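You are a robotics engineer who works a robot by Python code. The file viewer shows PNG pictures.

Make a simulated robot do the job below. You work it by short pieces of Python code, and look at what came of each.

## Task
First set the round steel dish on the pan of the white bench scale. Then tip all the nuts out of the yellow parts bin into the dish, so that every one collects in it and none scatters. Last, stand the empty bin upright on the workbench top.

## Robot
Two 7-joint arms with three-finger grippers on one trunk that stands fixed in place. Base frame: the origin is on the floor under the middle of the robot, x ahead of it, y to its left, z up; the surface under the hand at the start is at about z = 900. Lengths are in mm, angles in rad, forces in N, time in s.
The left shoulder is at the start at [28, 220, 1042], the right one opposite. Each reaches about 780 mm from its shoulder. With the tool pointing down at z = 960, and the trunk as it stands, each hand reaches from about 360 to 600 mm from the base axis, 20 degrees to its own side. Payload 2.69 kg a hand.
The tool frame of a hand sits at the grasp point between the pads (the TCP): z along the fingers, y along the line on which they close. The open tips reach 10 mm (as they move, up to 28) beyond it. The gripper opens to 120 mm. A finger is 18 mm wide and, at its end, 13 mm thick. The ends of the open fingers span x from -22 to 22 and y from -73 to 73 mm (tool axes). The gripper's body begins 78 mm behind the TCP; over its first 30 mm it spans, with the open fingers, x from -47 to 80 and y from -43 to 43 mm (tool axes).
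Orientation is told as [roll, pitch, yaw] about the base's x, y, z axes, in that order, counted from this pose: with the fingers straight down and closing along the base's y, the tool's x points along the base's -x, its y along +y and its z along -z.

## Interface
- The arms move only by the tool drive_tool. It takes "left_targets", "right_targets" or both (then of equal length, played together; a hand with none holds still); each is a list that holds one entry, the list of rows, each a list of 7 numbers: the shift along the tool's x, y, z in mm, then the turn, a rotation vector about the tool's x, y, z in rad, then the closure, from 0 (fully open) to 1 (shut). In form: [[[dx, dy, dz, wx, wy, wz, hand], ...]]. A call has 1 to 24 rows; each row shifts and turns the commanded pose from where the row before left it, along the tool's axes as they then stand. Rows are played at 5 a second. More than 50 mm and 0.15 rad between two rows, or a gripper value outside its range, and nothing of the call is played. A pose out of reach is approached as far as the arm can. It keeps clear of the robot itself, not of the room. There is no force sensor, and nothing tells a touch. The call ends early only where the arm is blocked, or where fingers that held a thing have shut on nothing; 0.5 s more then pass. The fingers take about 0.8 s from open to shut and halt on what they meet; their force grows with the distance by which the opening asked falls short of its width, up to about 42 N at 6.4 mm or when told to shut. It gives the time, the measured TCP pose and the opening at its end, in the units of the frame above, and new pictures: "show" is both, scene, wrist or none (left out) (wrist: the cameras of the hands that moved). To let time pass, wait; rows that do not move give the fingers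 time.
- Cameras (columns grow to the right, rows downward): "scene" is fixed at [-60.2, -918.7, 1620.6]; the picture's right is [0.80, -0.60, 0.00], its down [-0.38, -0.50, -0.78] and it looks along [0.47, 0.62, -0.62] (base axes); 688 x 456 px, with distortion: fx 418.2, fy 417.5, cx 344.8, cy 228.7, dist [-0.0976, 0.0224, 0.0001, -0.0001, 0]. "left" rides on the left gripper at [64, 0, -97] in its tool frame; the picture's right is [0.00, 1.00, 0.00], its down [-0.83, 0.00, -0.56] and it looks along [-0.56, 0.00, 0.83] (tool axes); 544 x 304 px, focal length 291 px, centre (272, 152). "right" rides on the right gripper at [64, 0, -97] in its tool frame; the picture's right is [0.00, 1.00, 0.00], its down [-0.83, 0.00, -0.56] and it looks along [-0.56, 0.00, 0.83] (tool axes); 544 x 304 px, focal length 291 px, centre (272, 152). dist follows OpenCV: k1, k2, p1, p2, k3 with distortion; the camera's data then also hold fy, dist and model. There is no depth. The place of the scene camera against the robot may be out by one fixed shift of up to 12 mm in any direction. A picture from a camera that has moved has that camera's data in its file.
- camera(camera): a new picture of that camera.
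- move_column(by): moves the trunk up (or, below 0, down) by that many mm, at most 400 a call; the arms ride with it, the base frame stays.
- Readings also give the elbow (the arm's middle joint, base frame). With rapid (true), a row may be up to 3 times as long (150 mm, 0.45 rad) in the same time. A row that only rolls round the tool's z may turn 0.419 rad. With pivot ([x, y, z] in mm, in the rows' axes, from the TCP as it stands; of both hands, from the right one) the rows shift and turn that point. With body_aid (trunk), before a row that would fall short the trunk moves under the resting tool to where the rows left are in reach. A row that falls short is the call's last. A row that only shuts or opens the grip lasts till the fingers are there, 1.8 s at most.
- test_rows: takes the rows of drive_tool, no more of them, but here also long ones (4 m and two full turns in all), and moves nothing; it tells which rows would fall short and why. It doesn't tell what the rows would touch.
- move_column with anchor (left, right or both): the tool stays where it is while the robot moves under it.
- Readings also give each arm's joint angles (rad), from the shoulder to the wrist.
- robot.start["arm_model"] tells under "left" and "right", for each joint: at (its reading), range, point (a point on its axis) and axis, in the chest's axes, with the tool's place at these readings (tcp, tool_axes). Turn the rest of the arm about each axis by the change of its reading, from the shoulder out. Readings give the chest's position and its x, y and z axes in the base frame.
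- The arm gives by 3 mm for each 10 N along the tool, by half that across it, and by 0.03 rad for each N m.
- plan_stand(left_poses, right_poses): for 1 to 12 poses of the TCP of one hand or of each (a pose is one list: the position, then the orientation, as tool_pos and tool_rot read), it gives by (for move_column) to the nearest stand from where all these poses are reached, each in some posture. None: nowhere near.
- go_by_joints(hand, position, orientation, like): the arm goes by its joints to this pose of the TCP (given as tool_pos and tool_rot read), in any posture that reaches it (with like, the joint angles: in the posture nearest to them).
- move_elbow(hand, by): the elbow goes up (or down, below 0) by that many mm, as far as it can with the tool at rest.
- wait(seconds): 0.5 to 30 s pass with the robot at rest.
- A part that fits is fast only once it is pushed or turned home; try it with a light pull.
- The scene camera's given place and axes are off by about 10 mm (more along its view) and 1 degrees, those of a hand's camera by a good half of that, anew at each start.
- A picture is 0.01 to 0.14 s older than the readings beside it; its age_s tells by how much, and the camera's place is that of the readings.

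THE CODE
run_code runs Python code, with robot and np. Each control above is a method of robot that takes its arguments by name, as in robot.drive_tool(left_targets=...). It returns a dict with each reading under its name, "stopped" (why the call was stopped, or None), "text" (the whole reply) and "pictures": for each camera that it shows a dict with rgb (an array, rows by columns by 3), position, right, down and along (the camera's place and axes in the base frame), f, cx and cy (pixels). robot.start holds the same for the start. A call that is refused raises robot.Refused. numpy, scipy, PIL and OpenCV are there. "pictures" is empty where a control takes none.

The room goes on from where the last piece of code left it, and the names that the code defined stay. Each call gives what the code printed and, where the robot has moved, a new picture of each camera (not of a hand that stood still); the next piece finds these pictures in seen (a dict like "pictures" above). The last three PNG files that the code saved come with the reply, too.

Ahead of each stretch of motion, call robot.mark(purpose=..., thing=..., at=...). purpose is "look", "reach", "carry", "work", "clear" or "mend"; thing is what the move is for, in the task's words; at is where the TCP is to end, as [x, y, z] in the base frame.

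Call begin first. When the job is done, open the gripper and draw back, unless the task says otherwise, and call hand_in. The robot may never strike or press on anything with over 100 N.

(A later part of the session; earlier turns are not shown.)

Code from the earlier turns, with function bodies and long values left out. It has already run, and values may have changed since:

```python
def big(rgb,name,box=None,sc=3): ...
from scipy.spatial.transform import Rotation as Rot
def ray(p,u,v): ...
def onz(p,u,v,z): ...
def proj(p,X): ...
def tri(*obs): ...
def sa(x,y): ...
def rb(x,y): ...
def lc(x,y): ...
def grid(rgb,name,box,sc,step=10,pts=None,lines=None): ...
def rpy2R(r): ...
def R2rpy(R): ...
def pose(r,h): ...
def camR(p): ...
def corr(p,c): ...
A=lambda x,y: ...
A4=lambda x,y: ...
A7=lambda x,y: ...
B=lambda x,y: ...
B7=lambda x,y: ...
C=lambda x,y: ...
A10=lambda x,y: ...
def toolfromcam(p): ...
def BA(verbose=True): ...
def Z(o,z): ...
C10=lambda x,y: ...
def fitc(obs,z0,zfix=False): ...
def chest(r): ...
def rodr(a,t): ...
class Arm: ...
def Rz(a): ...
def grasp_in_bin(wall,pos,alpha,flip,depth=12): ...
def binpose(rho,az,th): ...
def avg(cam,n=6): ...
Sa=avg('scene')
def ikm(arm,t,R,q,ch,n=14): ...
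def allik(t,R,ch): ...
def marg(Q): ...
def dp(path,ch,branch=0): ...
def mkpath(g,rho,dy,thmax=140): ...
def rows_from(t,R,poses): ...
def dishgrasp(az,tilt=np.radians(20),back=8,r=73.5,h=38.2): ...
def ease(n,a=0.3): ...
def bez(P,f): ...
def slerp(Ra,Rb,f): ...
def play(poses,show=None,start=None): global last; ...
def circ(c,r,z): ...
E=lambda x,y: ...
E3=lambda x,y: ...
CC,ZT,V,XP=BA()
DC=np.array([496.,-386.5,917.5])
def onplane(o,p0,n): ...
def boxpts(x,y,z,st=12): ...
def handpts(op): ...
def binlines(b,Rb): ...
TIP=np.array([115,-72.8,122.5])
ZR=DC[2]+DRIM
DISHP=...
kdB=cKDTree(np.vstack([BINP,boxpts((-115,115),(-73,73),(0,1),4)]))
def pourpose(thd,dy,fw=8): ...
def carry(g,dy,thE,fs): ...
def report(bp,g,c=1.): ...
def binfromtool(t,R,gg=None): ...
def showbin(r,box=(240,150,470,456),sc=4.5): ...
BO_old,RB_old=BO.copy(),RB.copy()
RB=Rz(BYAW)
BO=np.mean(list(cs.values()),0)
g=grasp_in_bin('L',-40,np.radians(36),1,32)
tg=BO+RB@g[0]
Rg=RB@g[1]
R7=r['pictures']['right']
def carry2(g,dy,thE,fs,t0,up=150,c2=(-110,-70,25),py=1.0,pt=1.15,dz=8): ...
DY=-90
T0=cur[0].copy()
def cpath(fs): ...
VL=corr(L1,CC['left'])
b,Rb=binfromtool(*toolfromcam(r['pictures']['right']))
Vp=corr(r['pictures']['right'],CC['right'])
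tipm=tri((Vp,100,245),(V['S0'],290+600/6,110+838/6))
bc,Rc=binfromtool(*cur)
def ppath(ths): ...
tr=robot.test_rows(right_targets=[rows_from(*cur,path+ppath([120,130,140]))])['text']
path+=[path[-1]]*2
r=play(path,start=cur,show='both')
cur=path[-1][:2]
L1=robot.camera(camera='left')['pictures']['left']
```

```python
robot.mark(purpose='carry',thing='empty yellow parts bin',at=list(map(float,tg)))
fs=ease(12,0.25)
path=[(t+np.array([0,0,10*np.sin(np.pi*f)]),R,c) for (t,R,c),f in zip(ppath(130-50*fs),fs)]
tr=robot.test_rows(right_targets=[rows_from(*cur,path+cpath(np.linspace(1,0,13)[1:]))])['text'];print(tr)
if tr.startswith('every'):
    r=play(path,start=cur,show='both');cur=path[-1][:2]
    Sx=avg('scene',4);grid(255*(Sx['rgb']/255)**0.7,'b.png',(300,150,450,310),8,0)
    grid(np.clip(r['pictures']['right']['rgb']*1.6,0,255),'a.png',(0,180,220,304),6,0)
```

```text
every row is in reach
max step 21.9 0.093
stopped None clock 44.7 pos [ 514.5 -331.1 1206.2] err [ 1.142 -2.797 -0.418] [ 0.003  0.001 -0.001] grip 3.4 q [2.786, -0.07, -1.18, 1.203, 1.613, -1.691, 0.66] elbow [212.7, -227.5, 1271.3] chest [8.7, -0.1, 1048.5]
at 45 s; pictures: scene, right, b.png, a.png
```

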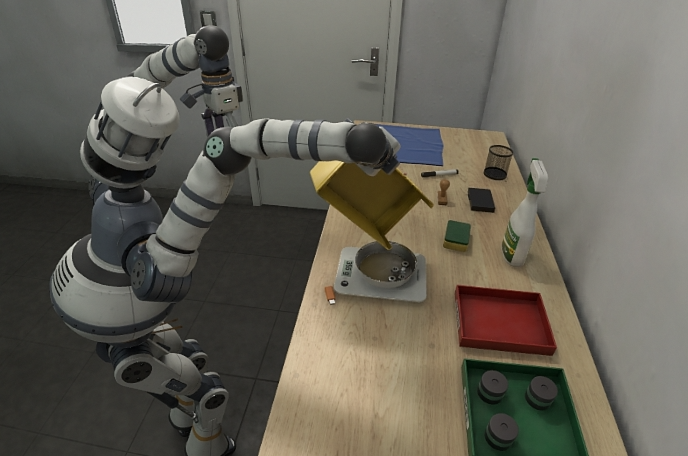

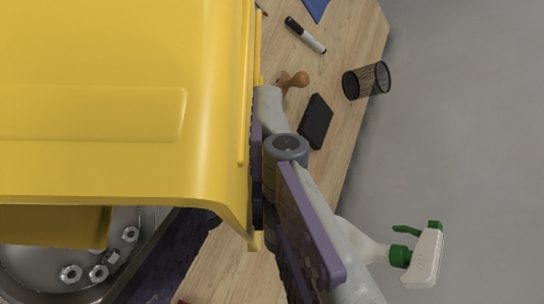

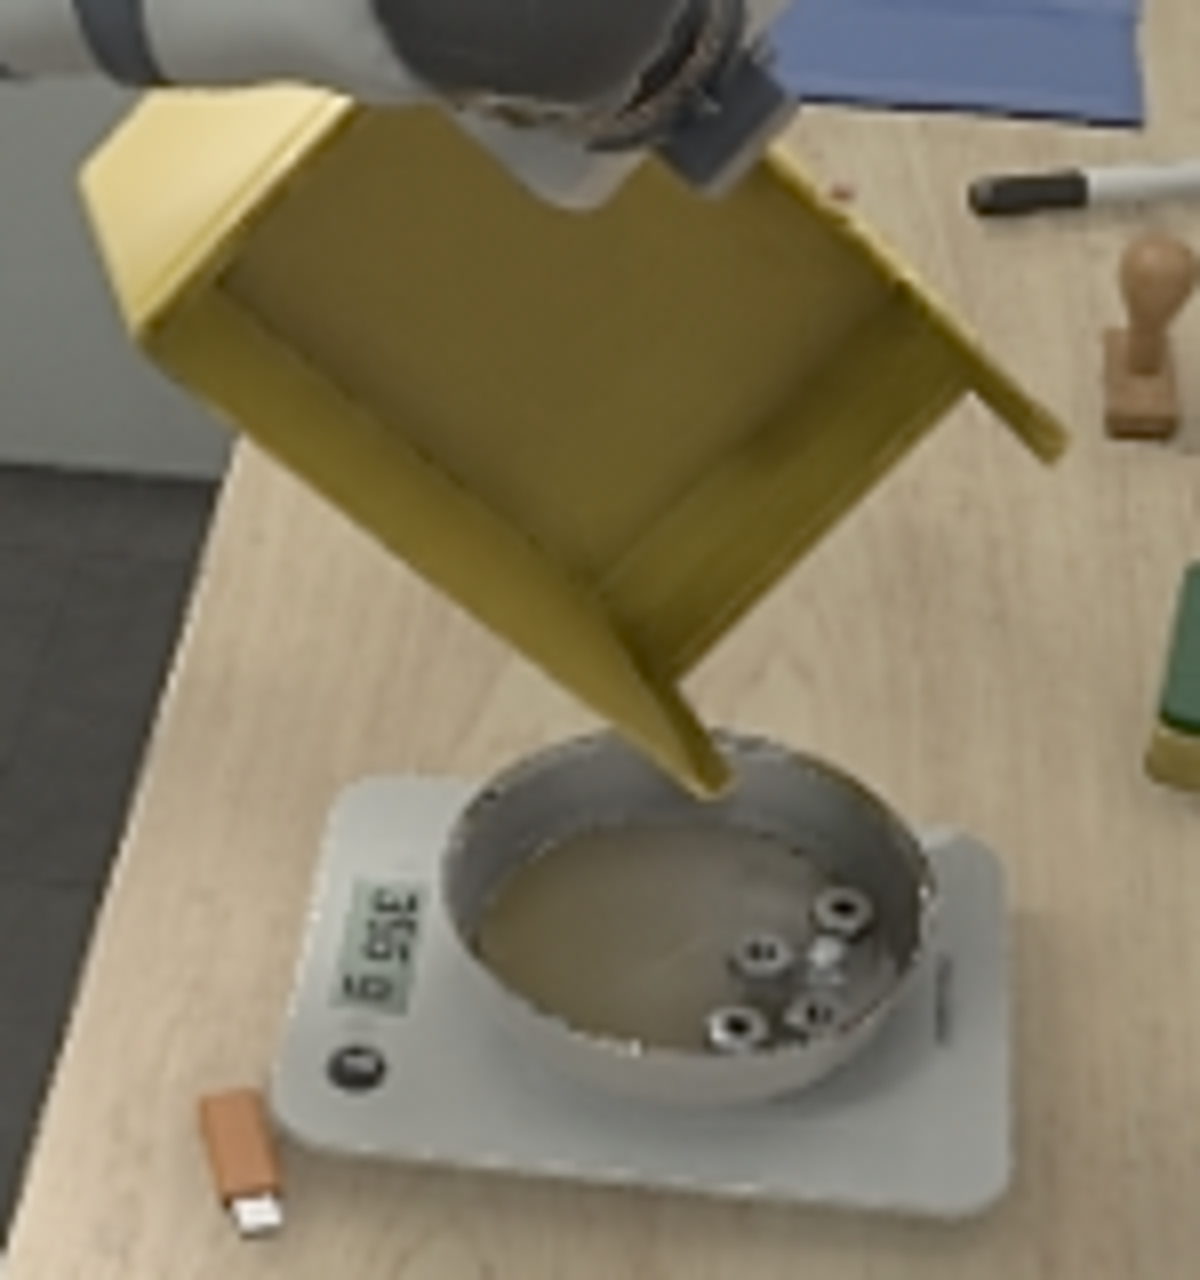

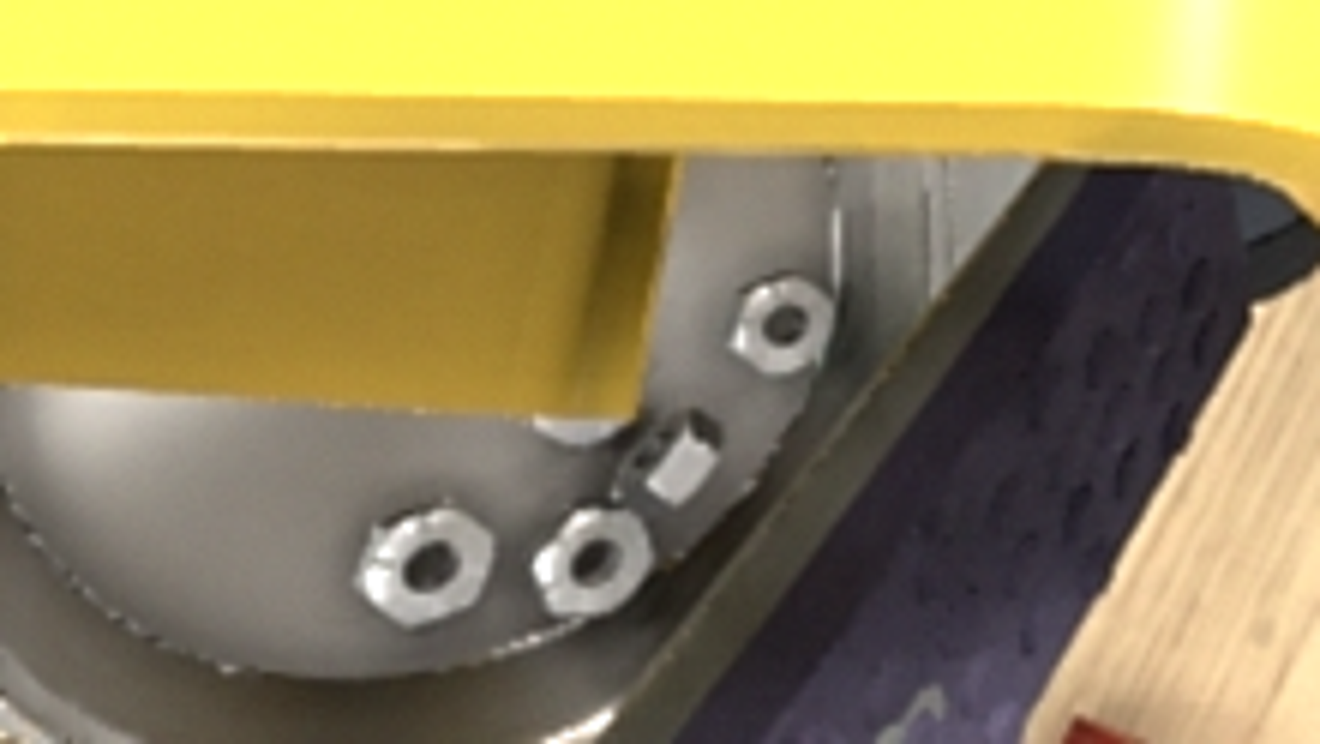

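```python
ff=np.linspace(1,0,201);dense=cpath(ff);tdown=T0-[0,0,20]
dense+=[(T0-[0,0,z],Rg,1.) for z in np.linspace(1,11,11)]
ds=[0]+[np.hypot(np.linalg.norm(b[0]-a[0])/260,Rot.from_matrix(a[1].T@b[1]).magnitude()) for a,b in zip(dense[:-1],dense[1:])];cs_=np.cumsum(ds)/np.sum(ds)
def at(f):
    x=np.interp(f,cs_,np.arange(len(dense)));i=min(int(x),len(dense)-2);w=x-i
    return dense[i][0]*(1-w)+dense[i+1][0]*w,slerp(dense[i][1],dense[i+1][1],w),1.
path=[at(f) for f in ease(24,0.17)]
a=np.array(rows_from(*cur,path));print(np.linalg.norm(a[:,:3],axis=1).round(),np.linalg.norm(a[:,3:6],axis=1).round(3))
tr=robot.test_rows(right_targets=[rows_from(*cur,path)])['text'];print(tr)
if tr.startswith('every') and np.linalg.norm(a[:,3:6],axis=1).max()<0.15:
    r=play(path,start=cur,show='both');cur=path[-1][:2];showbin(r)
    grid(np.vstack([R7['rgb'],r['pictures']['right']['rgb']]),'c.png',(0,0,544,608),2,0)
```

```text
[ 2. 10. 19. 25. 27. 27. 27. 26. 26. 26. 25. 25. 24. 23. 22. 22. 21. 20. 14. 17. 22. 26. 15.  3.] [0.011 0.046 0.082 0.103 0.106 0.105 0.106 0.106 0.107 0.109 0.111 0.113 0.115 0.117 0.119 0.121 0.123 0.125 0.136 0.132 0.112 0.02  0.    0.   ]
every row is in reach
max step 26.7 0.136
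stopped None clock 50.3 pos [ 180.5 -535.8  999.1] err [ 4.17 -1.75 -1.9 ] [ 0.001  0.003 -0.003] grip 3.4 q [2.798, 0.372, -1.756, 1.82, 1.112, -1.712, -2.525] elbow [175.8, -353.8, 1255.5] chest [8.6, -0.3, 1048.4]
at 50 s; pictures: scene, right, a.png, b.png, c.png
```

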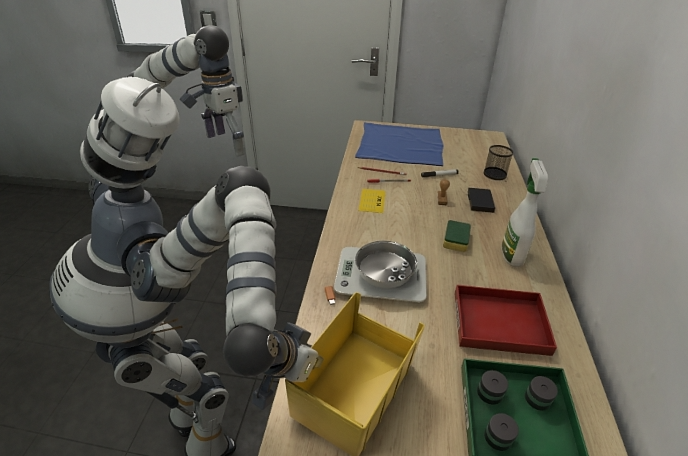

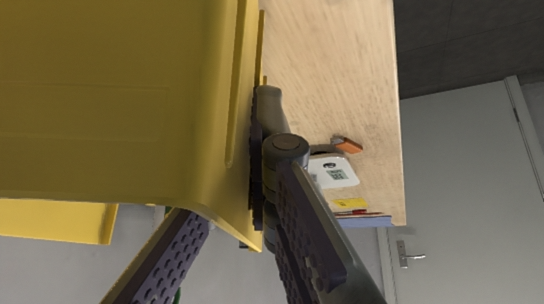

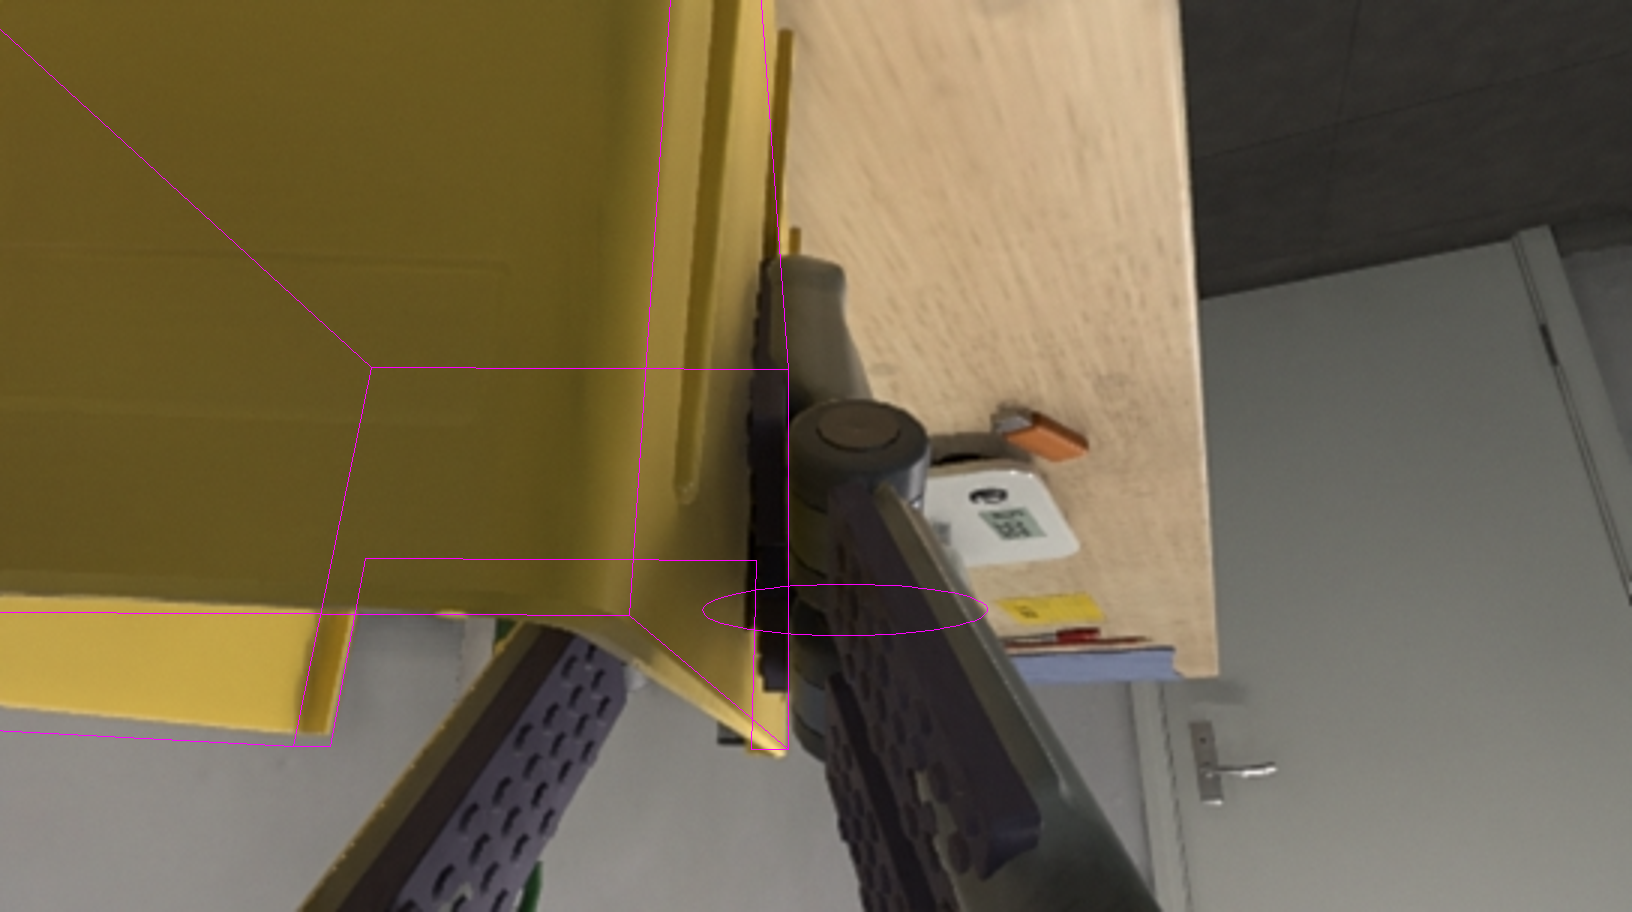

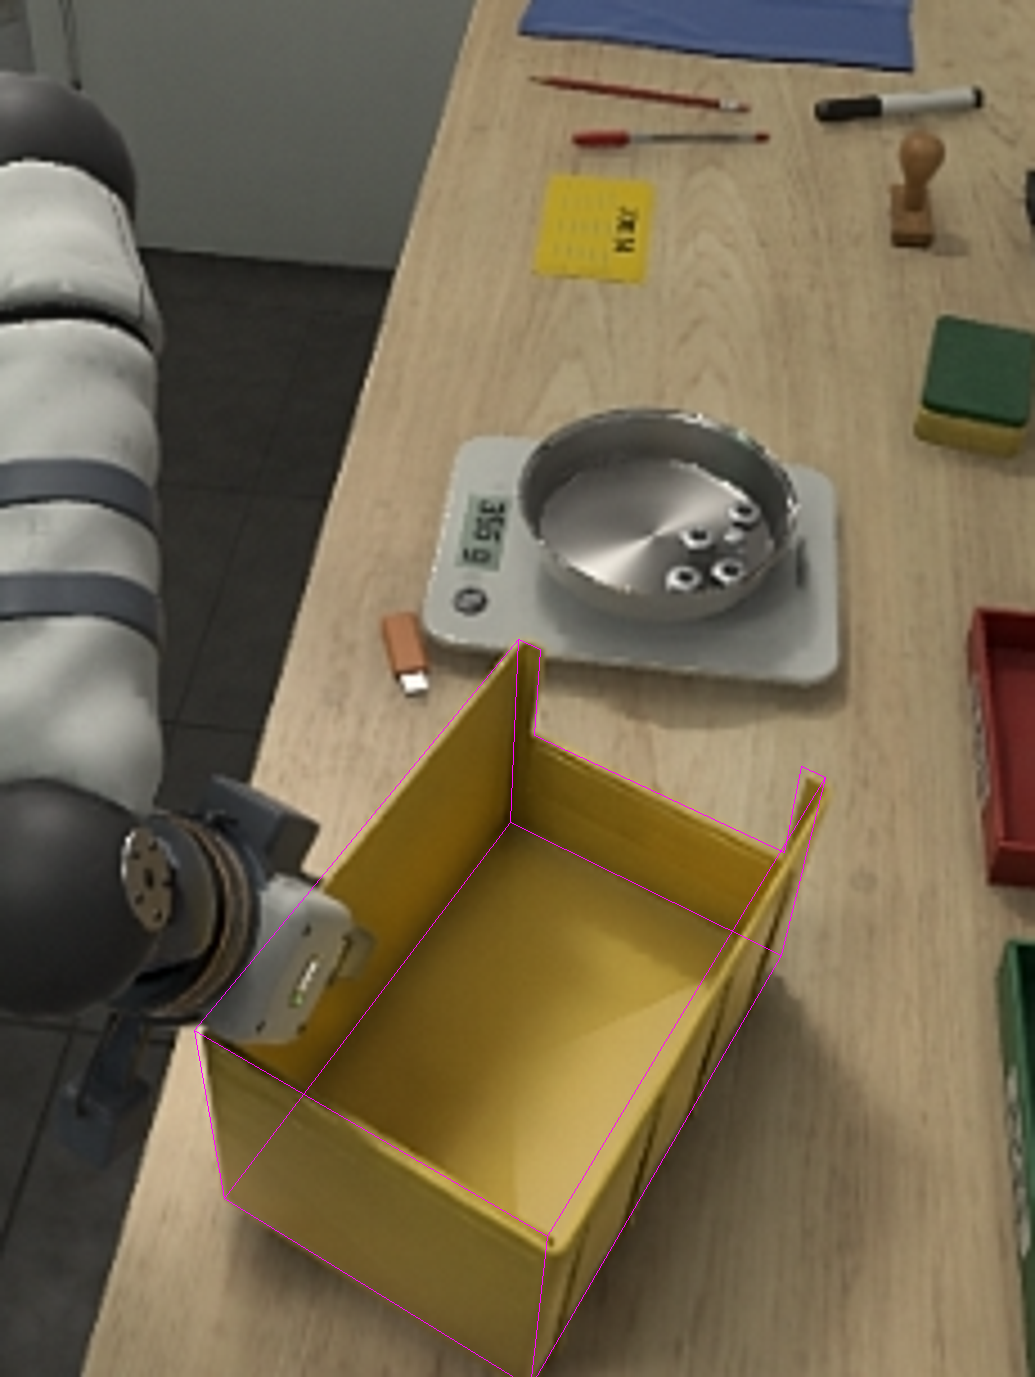

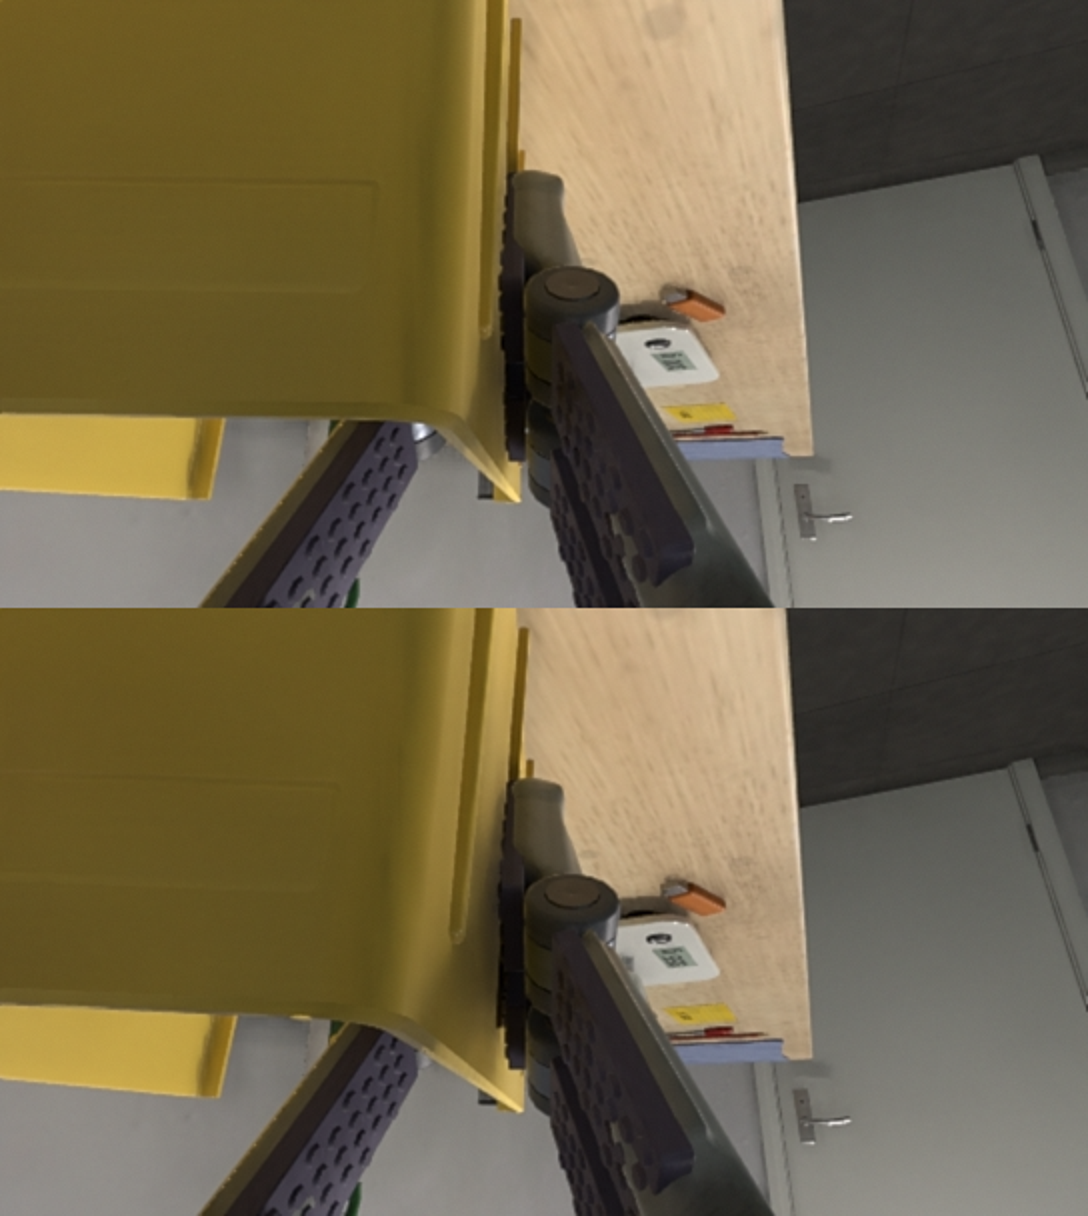

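```python
te=cur[0]+[0,0,-8]
down=[(cur[0]+(te-cur[0])*f,Rg,1.0) for f in [0.3,0.65,0.9,1]]
tend=te+np.array([0,25,135]);Rend=RB@grasp_in_bin('L',-40,np.radians(30),1,32)[1]
up=[(bez([te,te+[0,0,70],te+[0,0,115],tend],f),slerp(Rg,Rend,np.clip((f-.4)/.6,0,1)),0.72*(1-np.clip((f-.45)/.5,0,1))) for f in ease(10)]
print([round(kdB.query((handpts(120*(1-c))@R.T+t-BO-[2.7,-3.7,0])@RB)[0].min()) for t,R,c in up])
tr=robot.test_rows(right_targets=[rows_from(*cur,down+up)])['text'];print(tr)
r=play(down,start=cur);cur=down[-1][:2]
robot.mark(purpose='clear',thing='empty yellow parts bin',at=list(map(float,tend)))
r=play([(te,Rg,0.72)],start=cur)
if tr.startswith('every') and r['right_grip_width']>28:
    r=play(up,start=cur,show='both');cur=up[-1][:2]
Sx=avg('scene',4);grid(Sx['rgb'],'b.png',(250,200,470,456),5,0,lines=[proj(V['S0'],l)-.5 for l in binlines(BO_old,RB_old)])
grid(np.clip(128+2*(Sx['rgb']*Sa['rgb'][:,560:].mean()/Sx['rgb'][:,560:].mean()-Sa['rgb']),0,255),'c.png',(230,90,688,456),2.6,0)
```

```text
[12, 12, 12, 13, 30, 49, 65, 76, 81, 81]
every row is in reach
max step 2.8 0.0
stopped None clock 51.2 pos [ 177.4 -535.5  994.1] err [ 1.07 -1.45  1.1 ] [-0.007 -0.001  0.002] grip 3.4 q [2.798, 0.374, -1.747, 1.845, 1.117, -1.688, -2.552] elbow [175.8, -353.8, 1255.5] chest [8.6, 0.0, 1048.5]
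max step 0.0 0.0
stopped None clock 52.0 pos [ 178.8 -535.5  993.2] err [ 2.47 -1.45  0.2 ] [0.006 0.002 0.002] grip 34.3 q [2.798, 0.38, -1.744, 1.836, 1.114, -1.693, -2.543] elbow [176.1, -353.3, 1255.7] chest [8.6, 0.0, 1048.5]
max step 23.6 0.024
stopped None clock 54.3 pos [ 178.8 -510.7 1127.6] err [ 2.47 -1.65 -0.4 ] [-0.    -0.002  0.003] grip 119.8 q [2.871, 0.183, -1.937, 1.583, 0.977, -1.963, -2.267] elbow [167.5, -297.6, 1284.9] chest [9.4, 1.8, 1046.9]
at 54 s; pictures: scene, right, b.png, c.png
```

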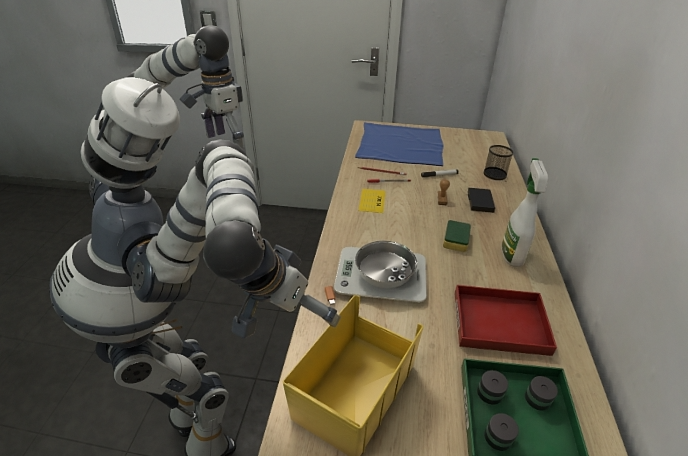

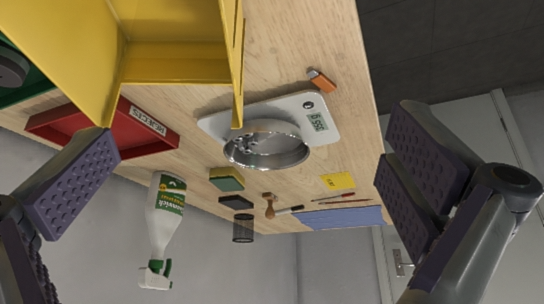

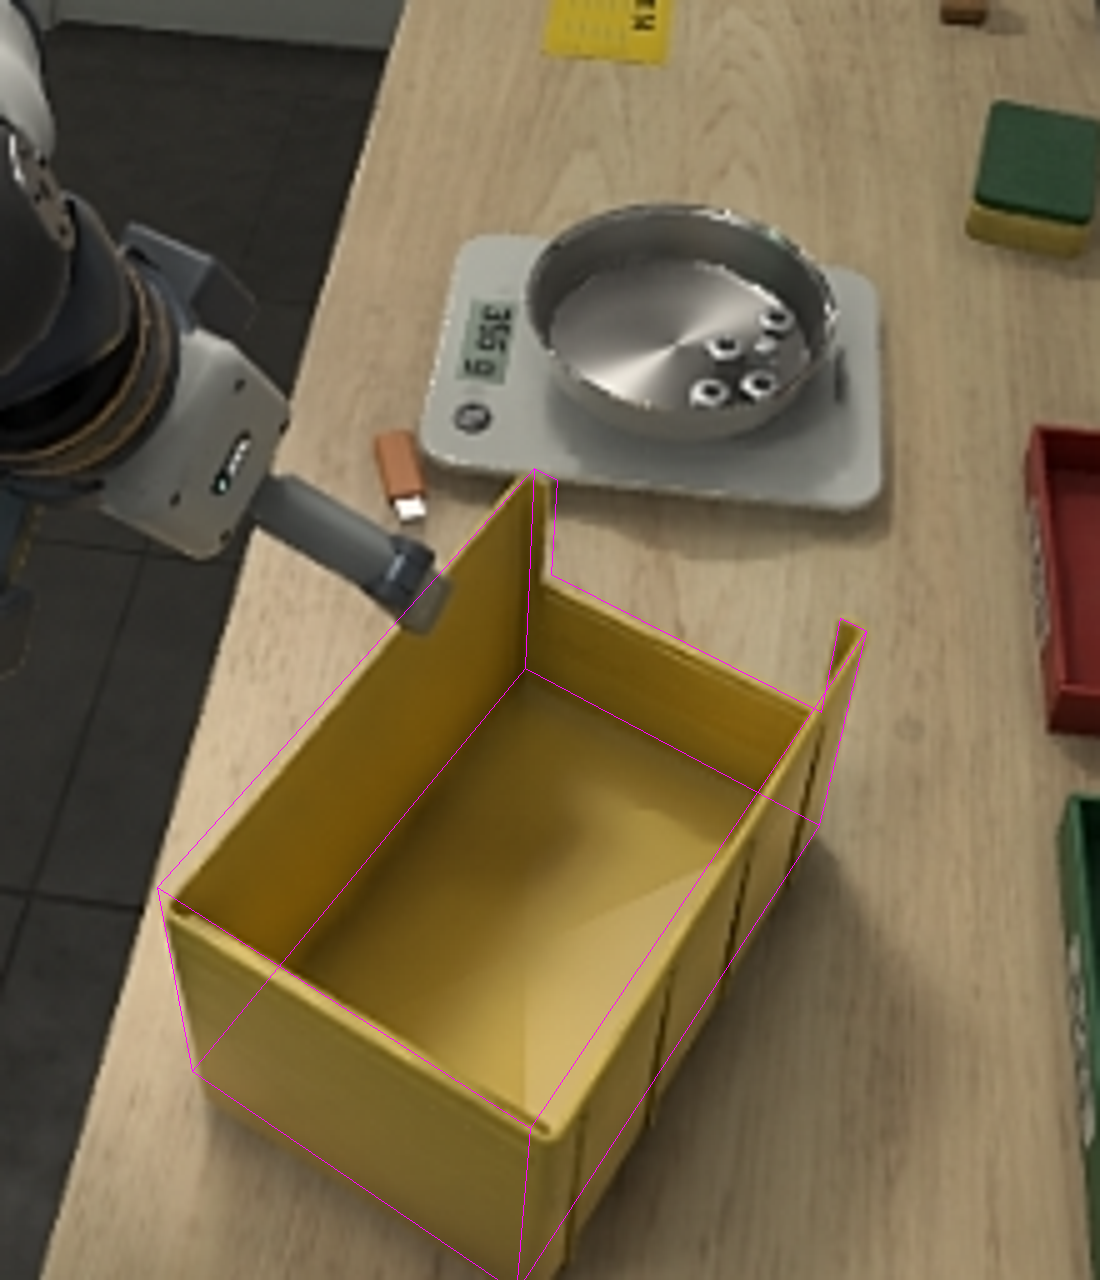

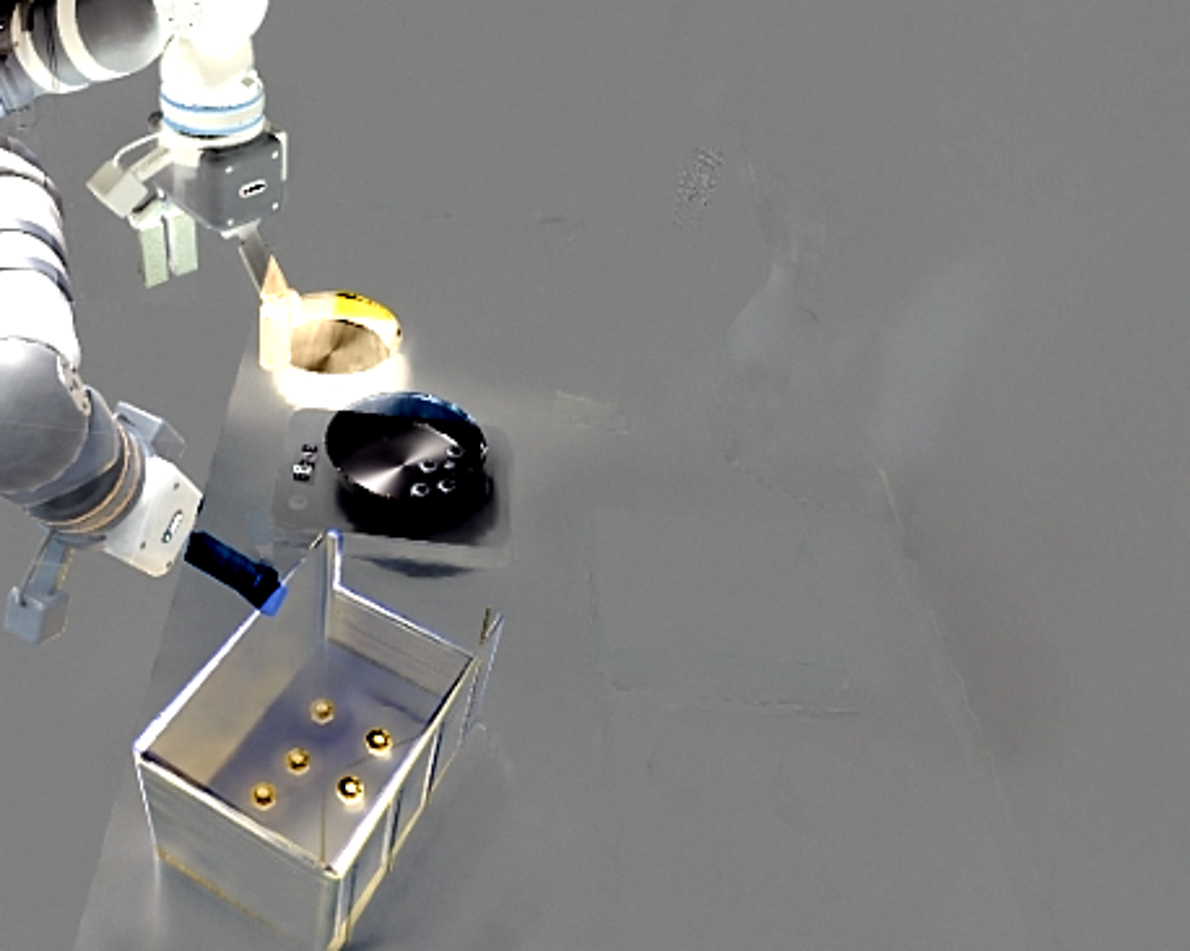

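Request:
hand_in()

```text
Handed in.
```

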